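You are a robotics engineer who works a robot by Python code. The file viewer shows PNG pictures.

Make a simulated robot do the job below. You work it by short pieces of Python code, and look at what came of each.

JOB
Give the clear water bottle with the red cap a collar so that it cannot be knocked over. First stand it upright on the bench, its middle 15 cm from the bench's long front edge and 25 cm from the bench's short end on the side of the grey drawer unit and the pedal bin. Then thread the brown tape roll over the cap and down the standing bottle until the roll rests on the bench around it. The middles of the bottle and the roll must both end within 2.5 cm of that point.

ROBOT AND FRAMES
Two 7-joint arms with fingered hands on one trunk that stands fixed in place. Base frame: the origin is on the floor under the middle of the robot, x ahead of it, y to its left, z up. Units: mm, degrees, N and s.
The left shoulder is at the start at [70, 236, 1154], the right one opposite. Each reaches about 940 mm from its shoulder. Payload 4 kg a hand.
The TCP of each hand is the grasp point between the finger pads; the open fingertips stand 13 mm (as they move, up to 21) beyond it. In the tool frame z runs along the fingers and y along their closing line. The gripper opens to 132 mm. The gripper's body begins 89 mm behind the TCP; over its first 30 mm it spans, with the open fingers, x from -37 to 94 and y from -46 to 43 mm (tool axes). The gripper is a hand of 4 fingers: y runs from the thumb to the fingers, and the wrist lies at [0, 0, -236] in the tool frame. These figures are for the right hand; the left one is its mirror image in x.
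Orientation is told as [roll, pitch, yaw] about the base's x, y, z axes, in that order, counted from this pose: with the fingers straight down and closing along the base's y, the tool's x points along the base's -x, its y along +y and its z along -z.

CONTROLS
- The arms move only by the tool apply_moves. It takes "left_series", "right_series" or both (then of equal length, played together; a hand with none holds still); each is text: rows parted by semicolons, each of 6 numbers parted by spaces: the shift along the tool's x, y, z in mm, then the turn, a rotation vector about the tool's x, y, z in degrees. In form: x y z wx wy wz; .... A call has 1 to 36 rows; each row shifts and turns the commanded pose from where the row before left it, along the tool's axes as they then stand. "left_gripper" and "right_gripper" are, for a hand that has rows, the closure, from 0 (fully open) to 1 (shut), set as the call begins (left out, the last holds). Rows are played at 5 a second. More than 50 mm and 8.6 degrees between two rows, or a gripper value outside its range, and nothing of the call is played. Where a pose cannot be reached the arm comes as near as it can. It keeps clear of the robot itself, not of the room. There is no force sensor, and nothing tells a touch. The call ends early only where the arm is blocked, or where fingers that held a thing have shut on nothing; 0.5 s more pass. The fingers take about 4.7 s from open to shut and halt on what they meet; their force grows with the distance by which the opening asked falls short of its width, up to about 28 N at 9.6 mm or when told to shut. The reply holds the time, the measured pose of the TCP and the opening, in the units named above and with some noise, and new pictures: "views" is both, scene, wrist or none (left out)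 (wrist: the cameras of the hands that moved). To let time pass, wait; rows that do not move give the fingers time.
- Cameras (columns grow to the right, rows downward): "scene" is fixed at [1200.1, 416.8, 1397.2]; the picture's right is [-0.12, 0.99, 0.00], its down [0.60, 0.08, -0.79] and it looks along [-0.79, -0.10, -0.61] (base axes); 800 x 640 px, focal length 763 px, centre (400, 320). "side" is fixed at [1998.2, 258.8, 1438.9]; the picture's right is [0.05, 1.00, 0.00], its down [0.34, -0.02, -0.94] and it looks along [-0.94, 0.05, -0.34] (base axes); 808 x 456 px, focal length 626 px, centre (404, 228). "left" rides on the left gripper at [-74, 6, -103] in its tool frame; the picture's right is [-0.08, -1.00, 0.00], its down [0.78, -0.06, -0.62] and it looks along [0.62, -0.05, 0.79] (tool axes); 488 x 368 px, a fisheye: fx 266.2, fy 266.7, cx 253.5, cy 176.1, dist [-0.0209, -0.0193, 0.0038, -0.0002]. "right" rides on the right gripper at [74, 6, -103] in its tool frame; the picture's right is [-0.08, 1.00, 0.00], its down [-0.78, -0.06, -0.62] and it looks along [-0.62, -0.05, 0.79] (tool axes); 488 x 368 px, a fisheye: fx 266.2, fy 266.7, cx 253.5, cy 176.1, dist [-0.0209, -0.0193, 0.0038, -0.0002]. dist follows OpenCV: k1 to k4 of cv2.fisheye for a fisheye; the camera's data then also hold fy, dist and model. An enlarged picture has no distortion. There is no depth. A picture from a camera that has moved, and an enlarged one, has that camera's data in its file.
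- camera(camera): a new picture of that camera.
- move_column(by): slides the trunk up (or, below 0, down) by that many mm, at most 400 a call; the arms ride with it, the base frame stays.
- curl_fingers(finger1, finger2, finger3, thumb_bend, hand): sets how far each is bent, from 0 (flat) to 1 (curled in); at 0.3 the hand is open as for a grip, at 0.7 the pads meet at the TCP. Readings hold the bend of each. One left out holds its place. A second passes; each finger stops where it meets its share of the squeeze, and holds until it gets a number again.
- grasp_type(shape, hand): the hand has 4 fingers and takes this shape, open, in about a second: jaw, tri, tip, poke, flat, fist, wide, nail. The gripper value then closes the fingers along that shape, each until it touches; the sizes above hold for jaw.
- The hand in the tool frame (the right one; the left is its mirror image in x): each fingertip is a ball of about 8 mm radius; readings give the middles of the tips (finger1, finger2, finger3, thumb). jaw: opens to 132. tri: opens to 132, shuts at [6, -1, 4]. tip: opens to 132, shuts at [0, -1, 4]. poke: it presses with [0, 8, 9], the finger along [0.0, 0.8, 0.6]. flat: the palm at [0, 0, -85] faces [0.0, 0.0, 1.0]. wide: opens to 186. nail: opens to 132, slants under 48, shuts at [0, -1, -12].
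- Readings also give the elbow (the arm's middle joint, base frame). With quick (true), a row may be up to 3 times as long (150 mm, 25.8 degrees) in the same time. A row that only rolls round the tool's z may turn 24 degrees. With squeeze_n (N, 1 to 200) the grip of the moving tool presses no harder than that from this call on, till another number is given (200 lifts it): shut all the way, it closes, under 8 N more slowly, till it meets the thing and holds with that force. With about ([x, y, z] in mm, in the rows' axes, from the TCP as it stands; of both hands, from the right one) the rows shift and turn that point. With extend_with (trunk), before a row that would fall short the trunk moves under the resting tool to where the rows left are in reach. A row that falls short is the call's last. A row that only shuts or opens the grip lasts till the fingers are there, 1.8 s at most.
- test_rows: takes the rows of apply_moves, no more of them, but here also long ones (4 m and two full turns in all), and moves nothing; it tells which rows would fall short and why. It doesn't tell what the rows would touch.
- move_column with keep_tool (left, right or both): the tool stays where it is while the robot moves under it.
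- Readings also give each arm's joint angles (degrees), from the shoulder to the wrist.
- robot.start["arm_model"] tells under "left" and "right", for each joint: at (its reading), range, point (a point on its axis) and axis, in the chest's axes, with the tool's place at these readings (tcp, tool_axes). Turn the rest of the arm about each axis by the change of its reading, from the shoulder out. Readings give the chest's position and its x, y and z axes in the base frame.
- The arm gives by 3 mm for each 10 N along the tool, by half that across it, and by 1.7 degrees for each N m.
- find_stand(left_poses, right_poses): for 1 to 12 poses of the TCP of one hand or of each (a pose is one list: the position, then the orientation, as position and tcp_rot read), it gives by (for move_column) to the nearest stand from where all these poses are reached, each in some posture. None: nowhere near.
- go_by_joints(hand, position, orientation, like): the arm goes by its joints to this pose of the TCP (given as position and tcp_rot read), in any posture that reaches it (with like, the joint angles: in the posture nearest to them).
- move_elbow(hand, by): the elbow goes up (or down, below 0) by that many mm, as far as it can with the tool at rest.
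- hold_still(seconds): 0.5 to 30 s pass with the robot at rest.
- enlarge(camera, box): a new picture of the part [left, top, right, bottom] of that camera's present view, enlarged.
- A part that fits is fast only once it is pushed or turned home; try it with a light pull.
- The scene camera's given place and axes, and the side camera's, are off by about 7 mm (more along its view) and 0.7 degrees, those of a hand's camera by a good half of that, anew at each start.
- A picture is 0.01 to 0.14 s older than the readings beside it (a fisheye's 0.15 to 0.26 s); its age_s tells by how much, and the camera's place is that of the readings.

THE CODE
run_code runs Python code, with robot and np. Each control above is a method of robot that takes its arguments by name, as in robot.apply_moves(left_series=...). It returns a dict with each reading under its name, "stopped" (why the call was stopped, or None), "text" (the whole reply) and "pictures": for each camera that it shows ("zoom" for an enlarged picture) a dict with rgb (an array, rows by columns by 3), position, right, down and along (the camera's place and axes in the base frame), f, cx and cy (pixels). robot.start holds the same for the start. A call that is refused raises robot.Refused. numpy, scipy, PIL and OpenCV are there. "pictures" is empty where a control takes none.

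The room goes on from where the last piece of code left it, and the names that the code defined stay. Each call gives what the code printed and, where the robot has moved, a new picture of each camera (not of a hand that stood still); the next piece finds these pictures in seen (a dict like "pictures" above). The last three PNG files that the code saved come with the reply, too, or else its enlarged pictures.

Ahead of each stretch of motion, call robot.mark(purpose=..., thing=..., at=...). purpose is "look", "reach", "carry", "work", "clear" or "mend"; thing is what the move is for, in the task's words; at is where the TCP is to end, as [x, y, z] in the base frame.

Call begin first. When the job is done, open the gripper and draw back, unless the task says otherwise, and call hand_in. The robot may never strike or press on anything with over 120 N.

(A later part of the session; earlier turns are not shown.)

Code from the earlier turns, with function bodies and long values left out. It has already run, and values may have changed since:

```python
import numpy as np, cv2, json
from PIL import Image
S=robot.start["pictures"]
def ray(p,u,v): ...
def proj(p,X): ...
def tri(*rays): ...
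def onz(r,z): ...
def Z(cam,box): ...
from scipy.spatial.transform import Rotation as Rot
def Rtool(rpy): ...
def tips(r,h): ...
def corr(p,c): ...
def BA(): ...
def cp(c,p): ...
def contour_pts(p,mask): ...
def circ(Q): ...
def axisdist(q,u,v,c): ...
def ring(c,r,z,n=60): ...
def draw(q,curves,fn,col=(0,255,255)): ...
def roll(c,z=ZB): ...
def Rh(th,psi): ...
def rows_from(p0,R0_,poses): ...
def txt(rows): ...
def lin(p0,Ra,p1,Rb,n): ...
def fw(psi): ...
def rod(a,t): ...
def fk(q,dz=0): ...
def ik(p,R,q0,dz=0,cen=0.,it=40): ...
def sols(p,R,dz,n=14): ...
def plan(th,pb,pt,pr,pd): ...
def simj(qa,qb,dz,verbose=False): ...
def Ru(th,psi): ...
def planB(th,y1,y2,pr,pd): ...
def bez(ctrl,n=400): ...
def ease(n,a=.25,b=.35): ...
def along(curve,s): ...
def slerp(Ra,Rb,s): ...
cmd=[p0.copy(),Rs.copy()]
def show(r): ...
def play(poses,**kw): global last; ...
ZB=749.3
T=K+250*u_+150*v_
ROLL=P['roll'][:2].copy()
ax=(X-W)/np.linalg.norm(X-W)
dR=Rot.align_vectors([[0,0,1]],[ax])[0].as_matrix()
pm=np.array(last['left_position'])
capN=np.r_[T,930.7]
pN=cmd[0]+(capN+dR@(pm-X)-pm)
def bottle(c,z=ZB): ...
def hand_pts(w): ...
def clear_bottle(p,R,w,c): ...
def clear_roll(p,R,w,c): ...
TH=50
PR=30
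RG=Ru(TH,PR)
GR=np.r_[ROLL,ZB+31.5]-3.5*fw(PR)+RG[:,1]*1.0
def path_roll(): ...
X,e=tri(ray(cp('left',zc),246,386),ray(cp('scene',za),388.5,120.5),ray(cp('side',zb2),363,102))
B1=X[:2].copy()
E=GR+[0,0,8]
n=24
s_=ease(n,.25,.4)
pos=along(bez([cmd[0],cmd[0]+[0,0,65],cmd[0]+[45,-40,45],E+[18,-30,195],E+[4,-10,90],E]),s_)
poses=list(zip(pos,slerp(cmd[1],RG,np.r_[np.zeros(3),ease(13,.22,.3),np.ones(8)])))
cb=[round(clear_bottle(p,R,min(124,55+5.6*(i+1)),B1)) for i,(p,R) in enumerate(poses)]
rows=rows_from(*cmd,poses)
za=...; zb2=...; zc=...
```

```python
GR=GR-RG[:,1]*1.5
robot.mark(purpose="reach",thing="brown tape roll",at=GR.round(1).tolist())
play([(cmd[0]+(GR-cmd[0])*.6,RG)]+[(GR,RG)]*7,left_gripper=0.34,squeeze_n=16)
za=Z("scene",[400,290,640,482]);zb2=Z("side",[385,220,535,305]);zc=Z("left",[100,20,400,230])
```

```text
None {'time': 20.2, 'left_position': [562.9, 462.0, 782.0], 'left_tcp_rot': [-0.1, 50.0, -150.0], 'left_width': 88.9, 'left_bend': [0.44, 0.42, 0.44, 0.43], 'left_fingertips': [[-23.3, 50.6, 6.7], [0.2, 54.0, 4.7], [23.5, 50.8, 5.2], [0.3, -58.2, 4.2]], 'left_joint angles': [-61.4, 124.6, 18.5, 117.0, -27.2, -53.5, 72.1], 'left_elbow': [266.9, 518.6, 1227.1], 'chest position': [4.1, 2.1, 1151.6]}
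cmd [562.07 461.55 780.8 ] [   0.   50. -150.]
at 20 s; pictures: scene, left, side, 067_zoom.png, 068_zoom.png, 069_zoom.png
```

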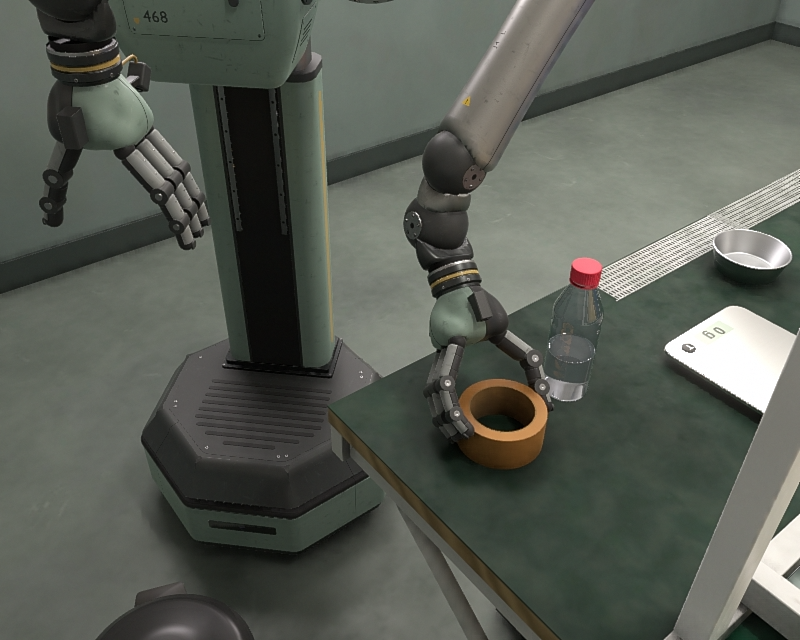

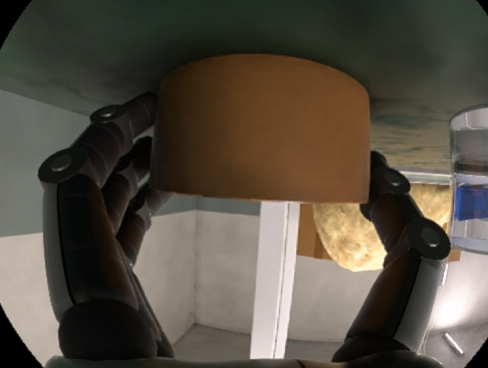

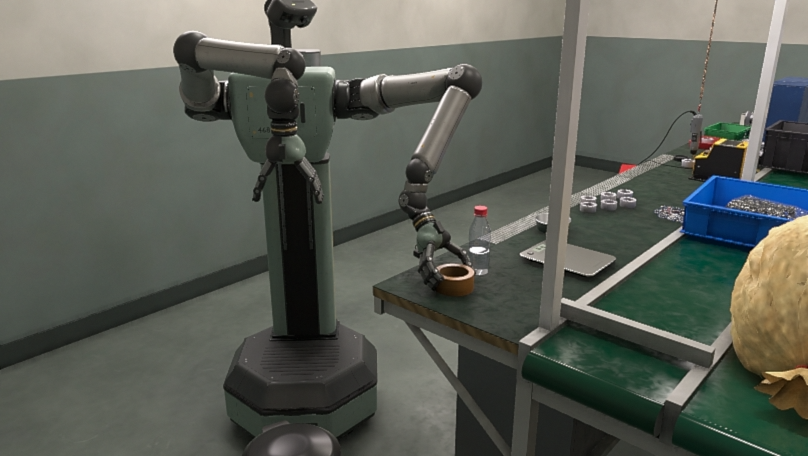

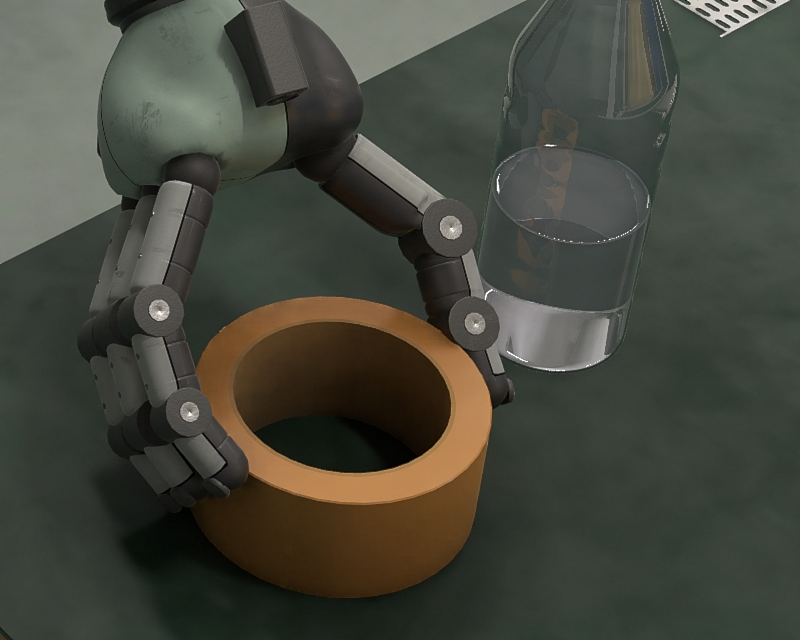

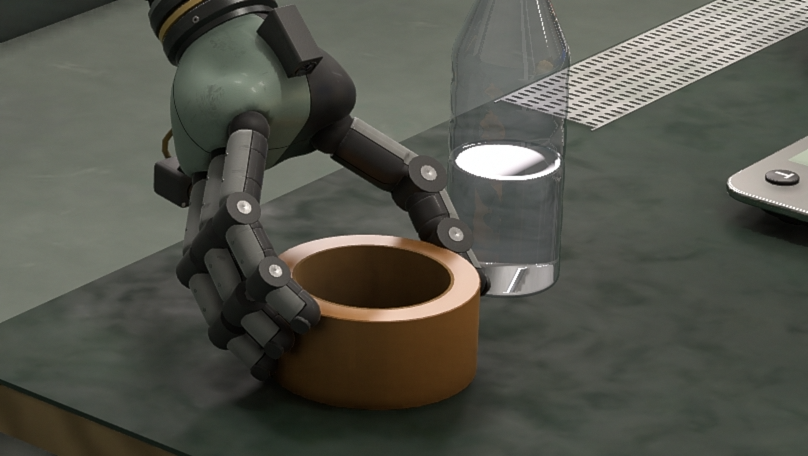

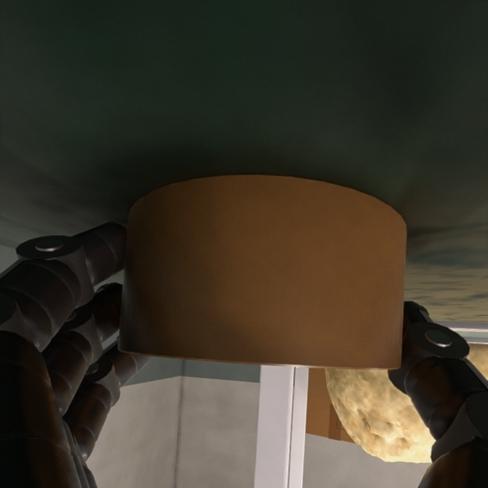

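```python
X,e=tri(ray(cp('scene',za),342.5,396),ray(cp('side',zb2),373.5,276));print(X,e)
Rm=Rtool(last['left_tcp_rot']);rollT=Rm.T@(X-last['left_position']);print(rollT)
RD=Ru(TH,20);E=np.r_[B1,931.4+45.3+12]-RD@rollT
n=20;s_=ease(n,.3,.35)
pos=along(bez([cmd[0],cmd[0]+[3,-3,110],cmd[0]+[8,-8,215],cmd[0]+[-5,4,235],E+[20,-17,25],E]),s_)
poses=list(zip(pos,slerp(cmd[1],RD,(s_-.45)/.55)))
def clear_carry(p,R):
    c=p+R@rollT;d=np.linalg.norm(c[:2]-B1)-49.3;hb=c[2]-45.3-ZB
    hs=np.linspace(0,182,60);rs=np.interp(hs,[0,120,155,160,182],[28.6,28.6,14,16.5,16.5])
    return np.hypot(np.maximum(d-rs,0),np.maximum(hb-hs,0)).min()
cb=[(round(clear_bottle(p,R,97,B1)),round(clear_carry(p,R)),round(p[2])) for p,R in poses];print(cb)
t=robot.test_rows(left_series=txt(rows_from(*cmd,poses+[(E-[0,0,195],RD)])))['text'];print(t)
if np.min(cb)>=11 and 'fall short' not in t:
    robot.mark(purpose="carry",thing="brown tape roll",at=E.round(1).tolist())
    play(poses)
    za=Z("scene",[500,170,680,314]);zb2=Z("side",[410,155,550,234]);zc=Z("left",[110,0,400,220])
```

```text
[565.75 465.52 796.21] [np.float64(0.15357340864812657), np.float64(0.153573408648257)]
[13.61 -1.64 -5.89]
[(23, 46, 783), (23, 46, 789), (24, 46, 799), (24, 47, 812), (25, 48, 830), (26, 48, 852), (31, 49, 875), (38, 49, 899), (37, 52, 923), (41, 56, 946), (50, 48, 968), (54, 41, 986), (55, 35, 995), (53, 33, 996), (50, 30, 993), (49, 25, 988), (48, 21, 983), (45, 16, 979), (41, 13, 976), (40, 12, 974)]
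every row is in reach
left fingertips at the last pose, as now bent (base frame): [[474.0, 490.0, 759.0], [488.0, 492.0, 777.0], [501.0, 501.0, 794.0], [449.0, 597.0, 778.0]]
None {'time': 25.1, 'left_position': [466.8, 540.4, 975.2], 'left_tcp_rot': [0.3, 49.9, -159.8], 'left_width': 89.1, 'left_bend': [0.44, 0.42, 0.44, 0.41], 'left_fingertips': [[-23.0, 51.4, 4.3], [0.2, 54.0, 4.7], [22.9, 51.3, 5.3], [0.1, -58.9, 3.9]], 'left_joint angles': [38.5, 120.9, -50.7, 134.4, -31.2, -23.4, 40.5], 'left_elbow': [-13.4, 547.3, 1288.4], 'chest position': [3.2, 2.2, 1154.5]}
cmd [465.97 540.67 974.49] [   0.   50. -160.]
at 25 s; pictures: scene, left, side, 073_zoom.png, 074_zoom.png, 075_zoom.png
```

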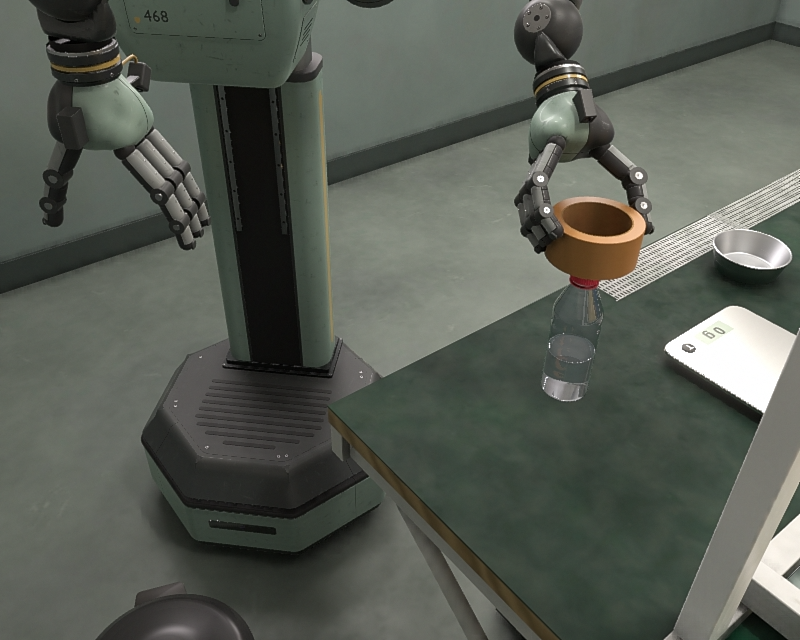

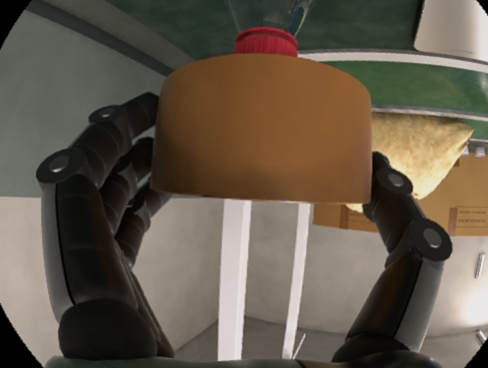

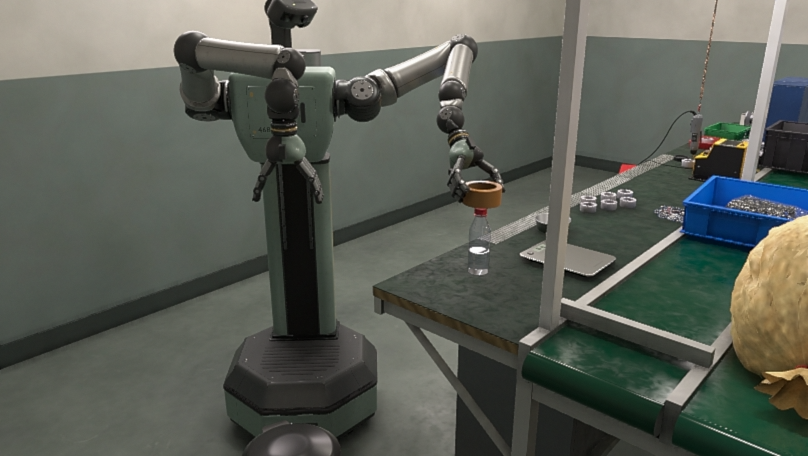

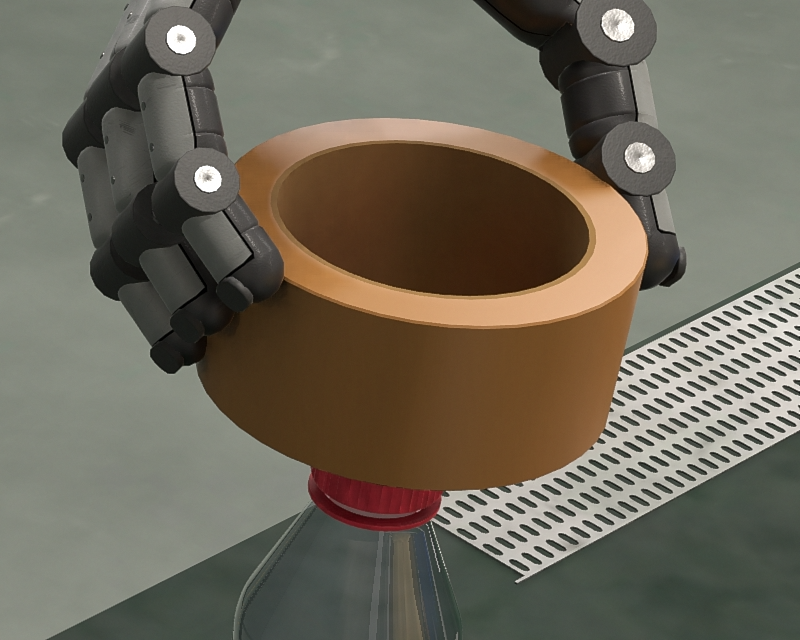

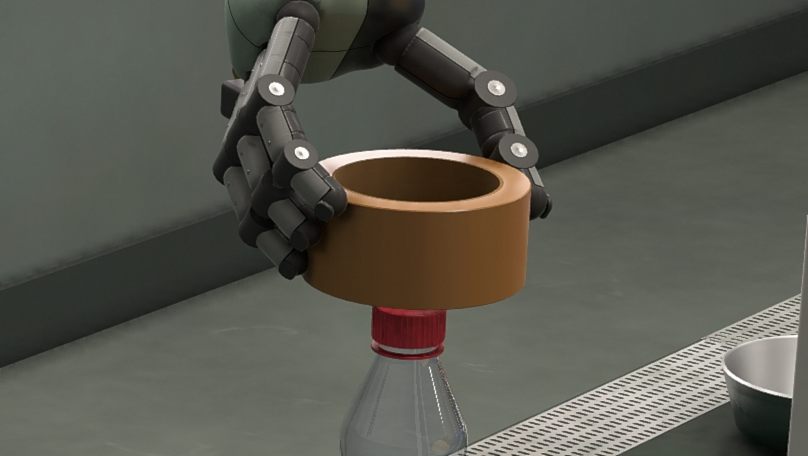

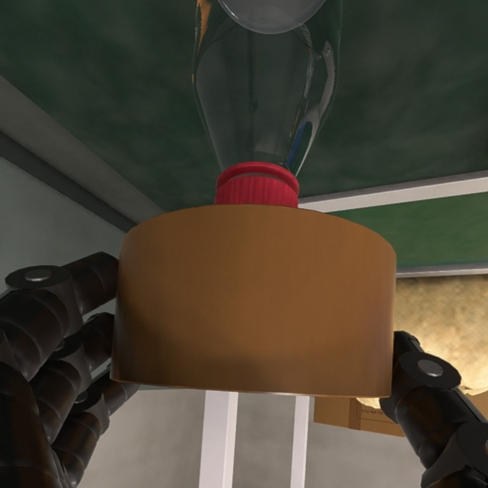

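```python
X,e=tri(ray(cp('scene',za),433.5,219),ray(cp('side',zb2),416,179.5));print(X,e,B1)
Rm=Rtool(last['left_tcp_rot']);Xk=np.array(last['left_position'])+Rm@rollT;print(Xk)
q=cp('left',zc);print([axisdist(q,*uv,B1) for uv in [(216,195),(299,197),(121,245),(396,255)]])
off=B1-(X[:2]+Xk[:2])/2;print(off)
if np.linalg.norm(off)<4:
    E=np.r_[cmd[0][:2]+off,780.0];n=28;s_=ease(n,.15,.3)
    pos=[np.r_[cmd[0][:2]+off*min(1,s/.1),cmd[0][2]+(E[2]-cmd[0][2])*s] for s in s_]
    poses=[(p,RD) for p in pos]
    t=robot.test_rows(left_series=txt(rows_from(*cmd,poses)))['text'];print(t)
    if 'fall short' not in t:
        robot.mark(purpose="carry",thing="brown tape roll",at=E.round(1).tolist())
        play(poses)
        za=Z("scene",[460,240,700,432]);zb2=Z("side",[390,190,570,292]);zc=Z("left",[100,20,400,230])
```

```text
[467.11 544.71 989.21] [np.float64(0.518889609846722), np.float64(0.518889609846553)] [469.39 543.65]
[470.22 543.44 989.4 ]
[(-15.3, 165.5), (18.1, 164.6), (-48.3, 194.9), (53.1, 193.8)]
[ 0.73 -0.42]
every row is in reach
left fingertips at the last pose, as now bent (base frame): [[474.0, 489.0, 759.0], [489.0, 492.0, 776.0], [502.0, 499.0, 794.0], [450.0, 598.0, 777.0]]
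None {'time': 30.9, 'left_position': [468.8, 541.4, 780.2], 'left_tcp_rot': [0.2, 49.9, -159.9], 'left_width': 89.1, 'left_bend': [0.44, 0.42, 0.44, 0.41], 'left_fingertips': [[-23.0, 51.4, 4.3], [0.2, 54.0, 4.7], [22.9, 51.3, 5.3], [0.1, -58.9, 3.9]], 'left_joint angles': [27.8, 100.6, -75.4, 122.3, 6.6, -37.4, 13.4], 'left_elbow': [59.7, 586.3, 1188.0], 'chest position': [3.2, 2.1, 1154.6]}
cmd [466.7  540.25 780.  ] [   0.   50. -160.]
at 31 s; pictures: scene, left, side, 079_zoom.png, 080_zoom.png, 081_zoom.png
```

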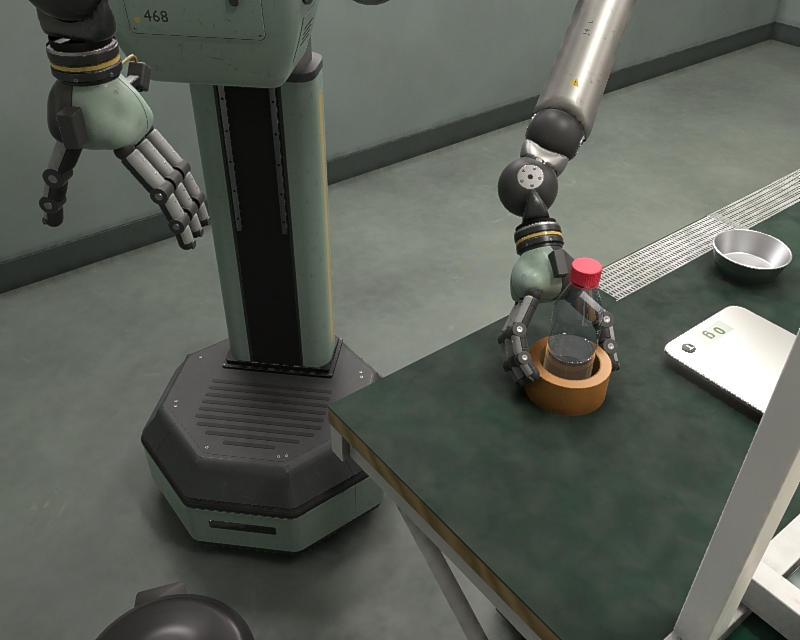

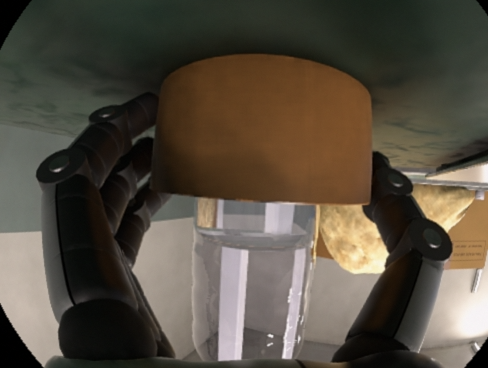

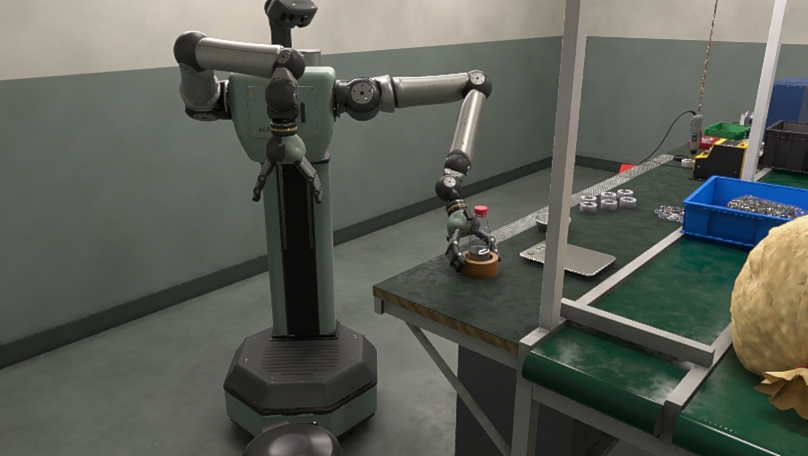

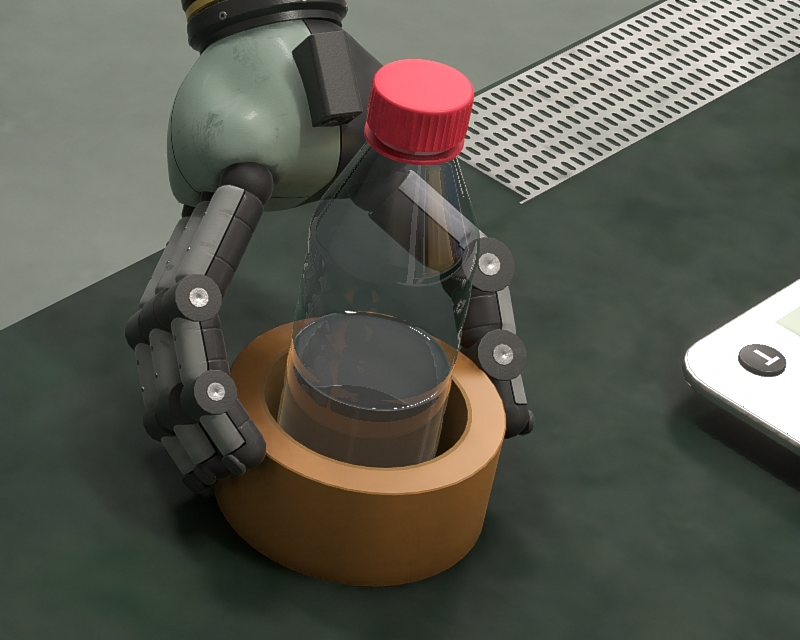

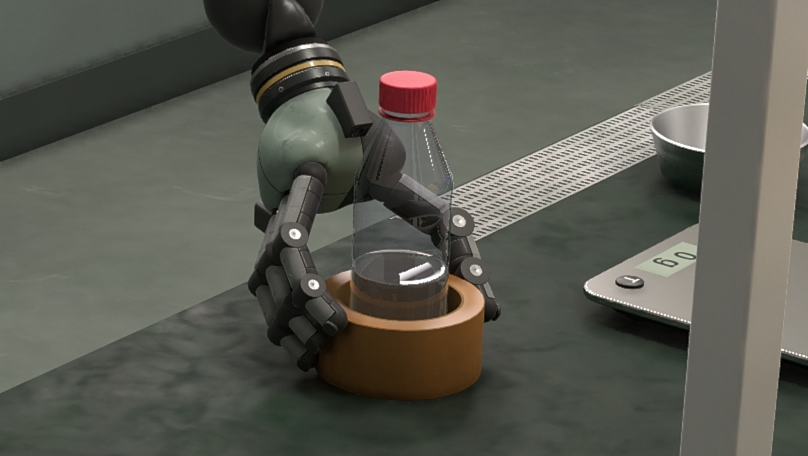

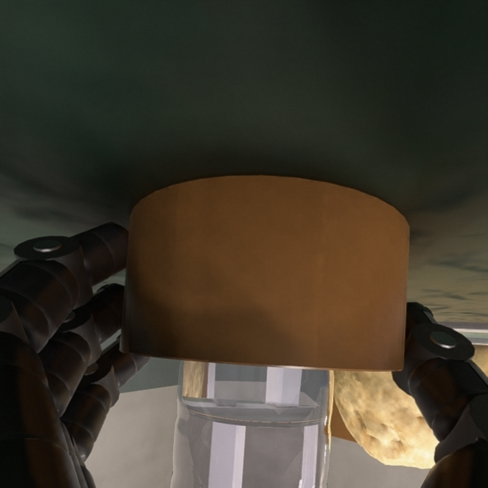

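```python
RE=Ru(32,20);E=cmd[0]-115*fw(20)+[0,0,200]
n=15;s_=ease(n,.35,.35)
pos=along(bez([cmd[0],cmd[0]-30*fw(20)+[0,0,55],E]),s_)
poses=list(zip(pos,slerp(cmd[1],RE,(s_-.2)/.8)))
cb=[(round(clear_bottle(p,R,125,B1)),round(clear_roll(p,R,125,B1)[0])) for p,R in poses];print(cb)
t=robot.test_rows(left_series=txt(rows_from(*cmd,poses)))['text'];print(t)
if 'fall short' not in t and np.min(cb)>=7:
    robot.mark(purpose="clear",thing="brown tape roll",at=E.round(1).tolist())
    play([(cmd[0],cmd[1])]*6+poses,left_gripper=0.0)
    za=Z("scene",[460,240,700,432]);zb2=Z("side",[390,190,570,292]);zc=robot.camera(camera='scene')['pictures']['scene']
    draw(cp('scene',za),roll(T)[1:]+bottle(T)[2:],'o1.png');draw(cp('side',zb2),roll(T)+bottle(T)[2:],'o2.png')
    Image.fromarray(np.clip(3*np.abs(zc['rgb'].astype(int)-S['scene']['rgb']),0,255).astype(np.uint8)).save('o3.png')
```

```text
[(16, 7), (19, 9), (28, 13), (32, 18), (36, 29), (39, 46), (45, 66), (57, 88), (67, 111), (75, 134), (86, 154), (96, 169), (103, 181), (108, 187), (110, 190)]
every row is in reach
left fingertips at the last pose, as now bent (base frame): [[361.0, 448.0, 963.0], [380.0, 452.0, 975.0], [397.0, 461.0, 987.0], [341.0, 558.0, 976.0]]
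None {'time': 37.0, 'left_position': [357.7, 500.5, 979.0], 'left_tcp_rot': [-0.2, 32.2, -160.0], 'left_width': 131.5, 'left_bend': [0.3, 0.3, 0.3, 0.3], 'left_fingertips': [[-22.1, 74.0, 4.4], [-0.2, 73.5, 5.2], [23.5, 73.4, 4.9], [-0.1, -75.9, 2.9]], 'left_joint angles': [40.1, 134.6, -43.9, 144.0, -44.7, -2.6, 52.0], 'left_elbow': [-61.9, 496.7, 1344.7], 'chest position': [2.1, 2.6, 1154.5]}
cmd [358.64 500.92 980.  ] [   0.   32. -160.]
at 37 s; pictures: scene, left, side, o1.png, o2.png, o3.png
```

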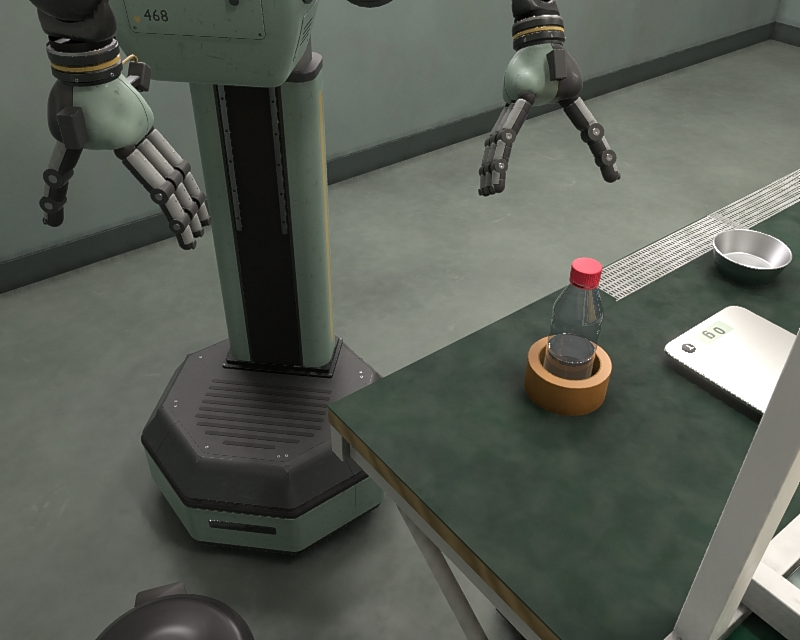

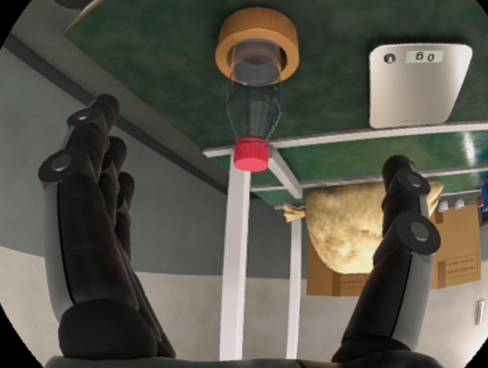

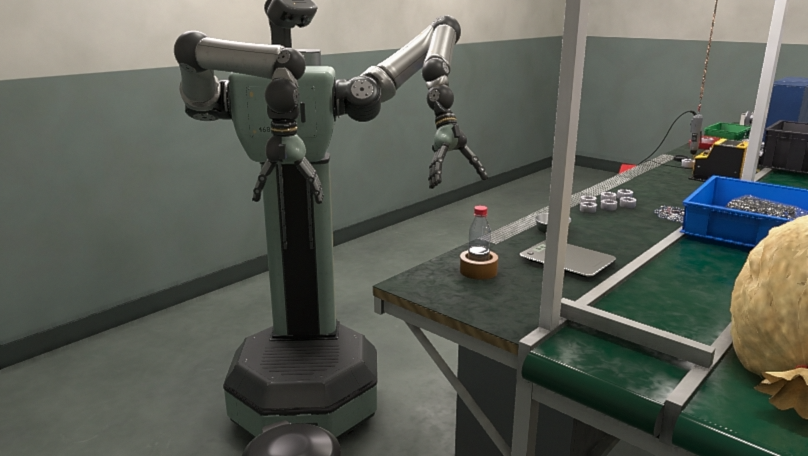

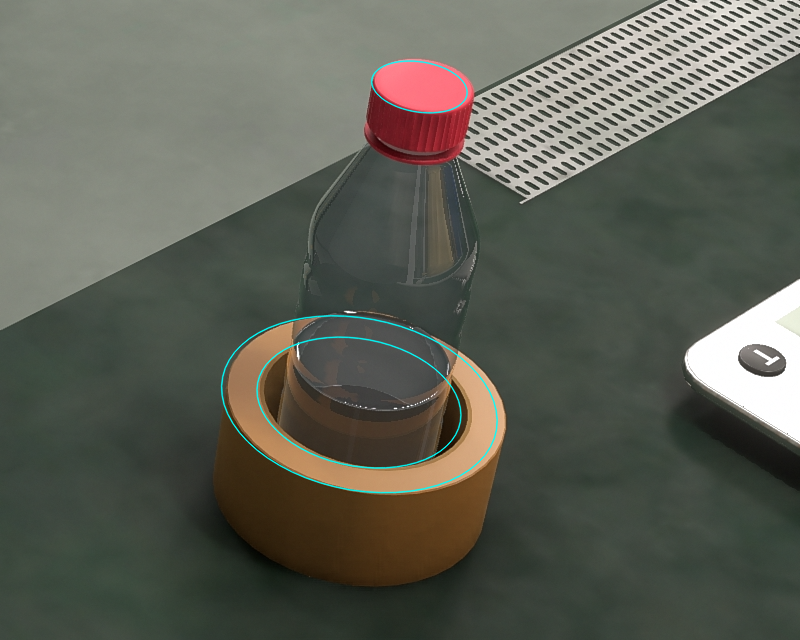

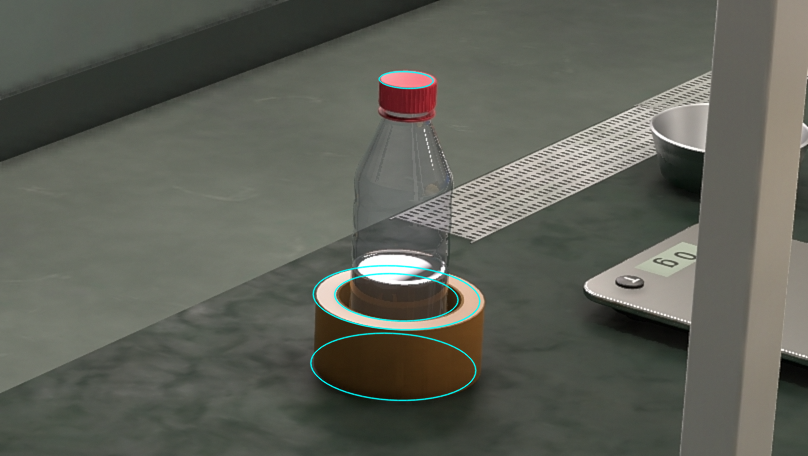

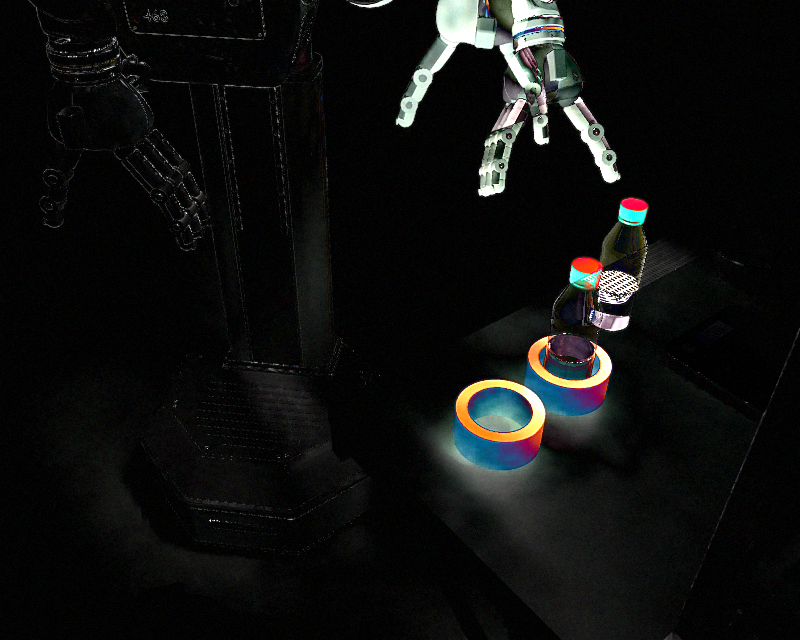

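Request:
hand_in()

```text
Handed in.
```

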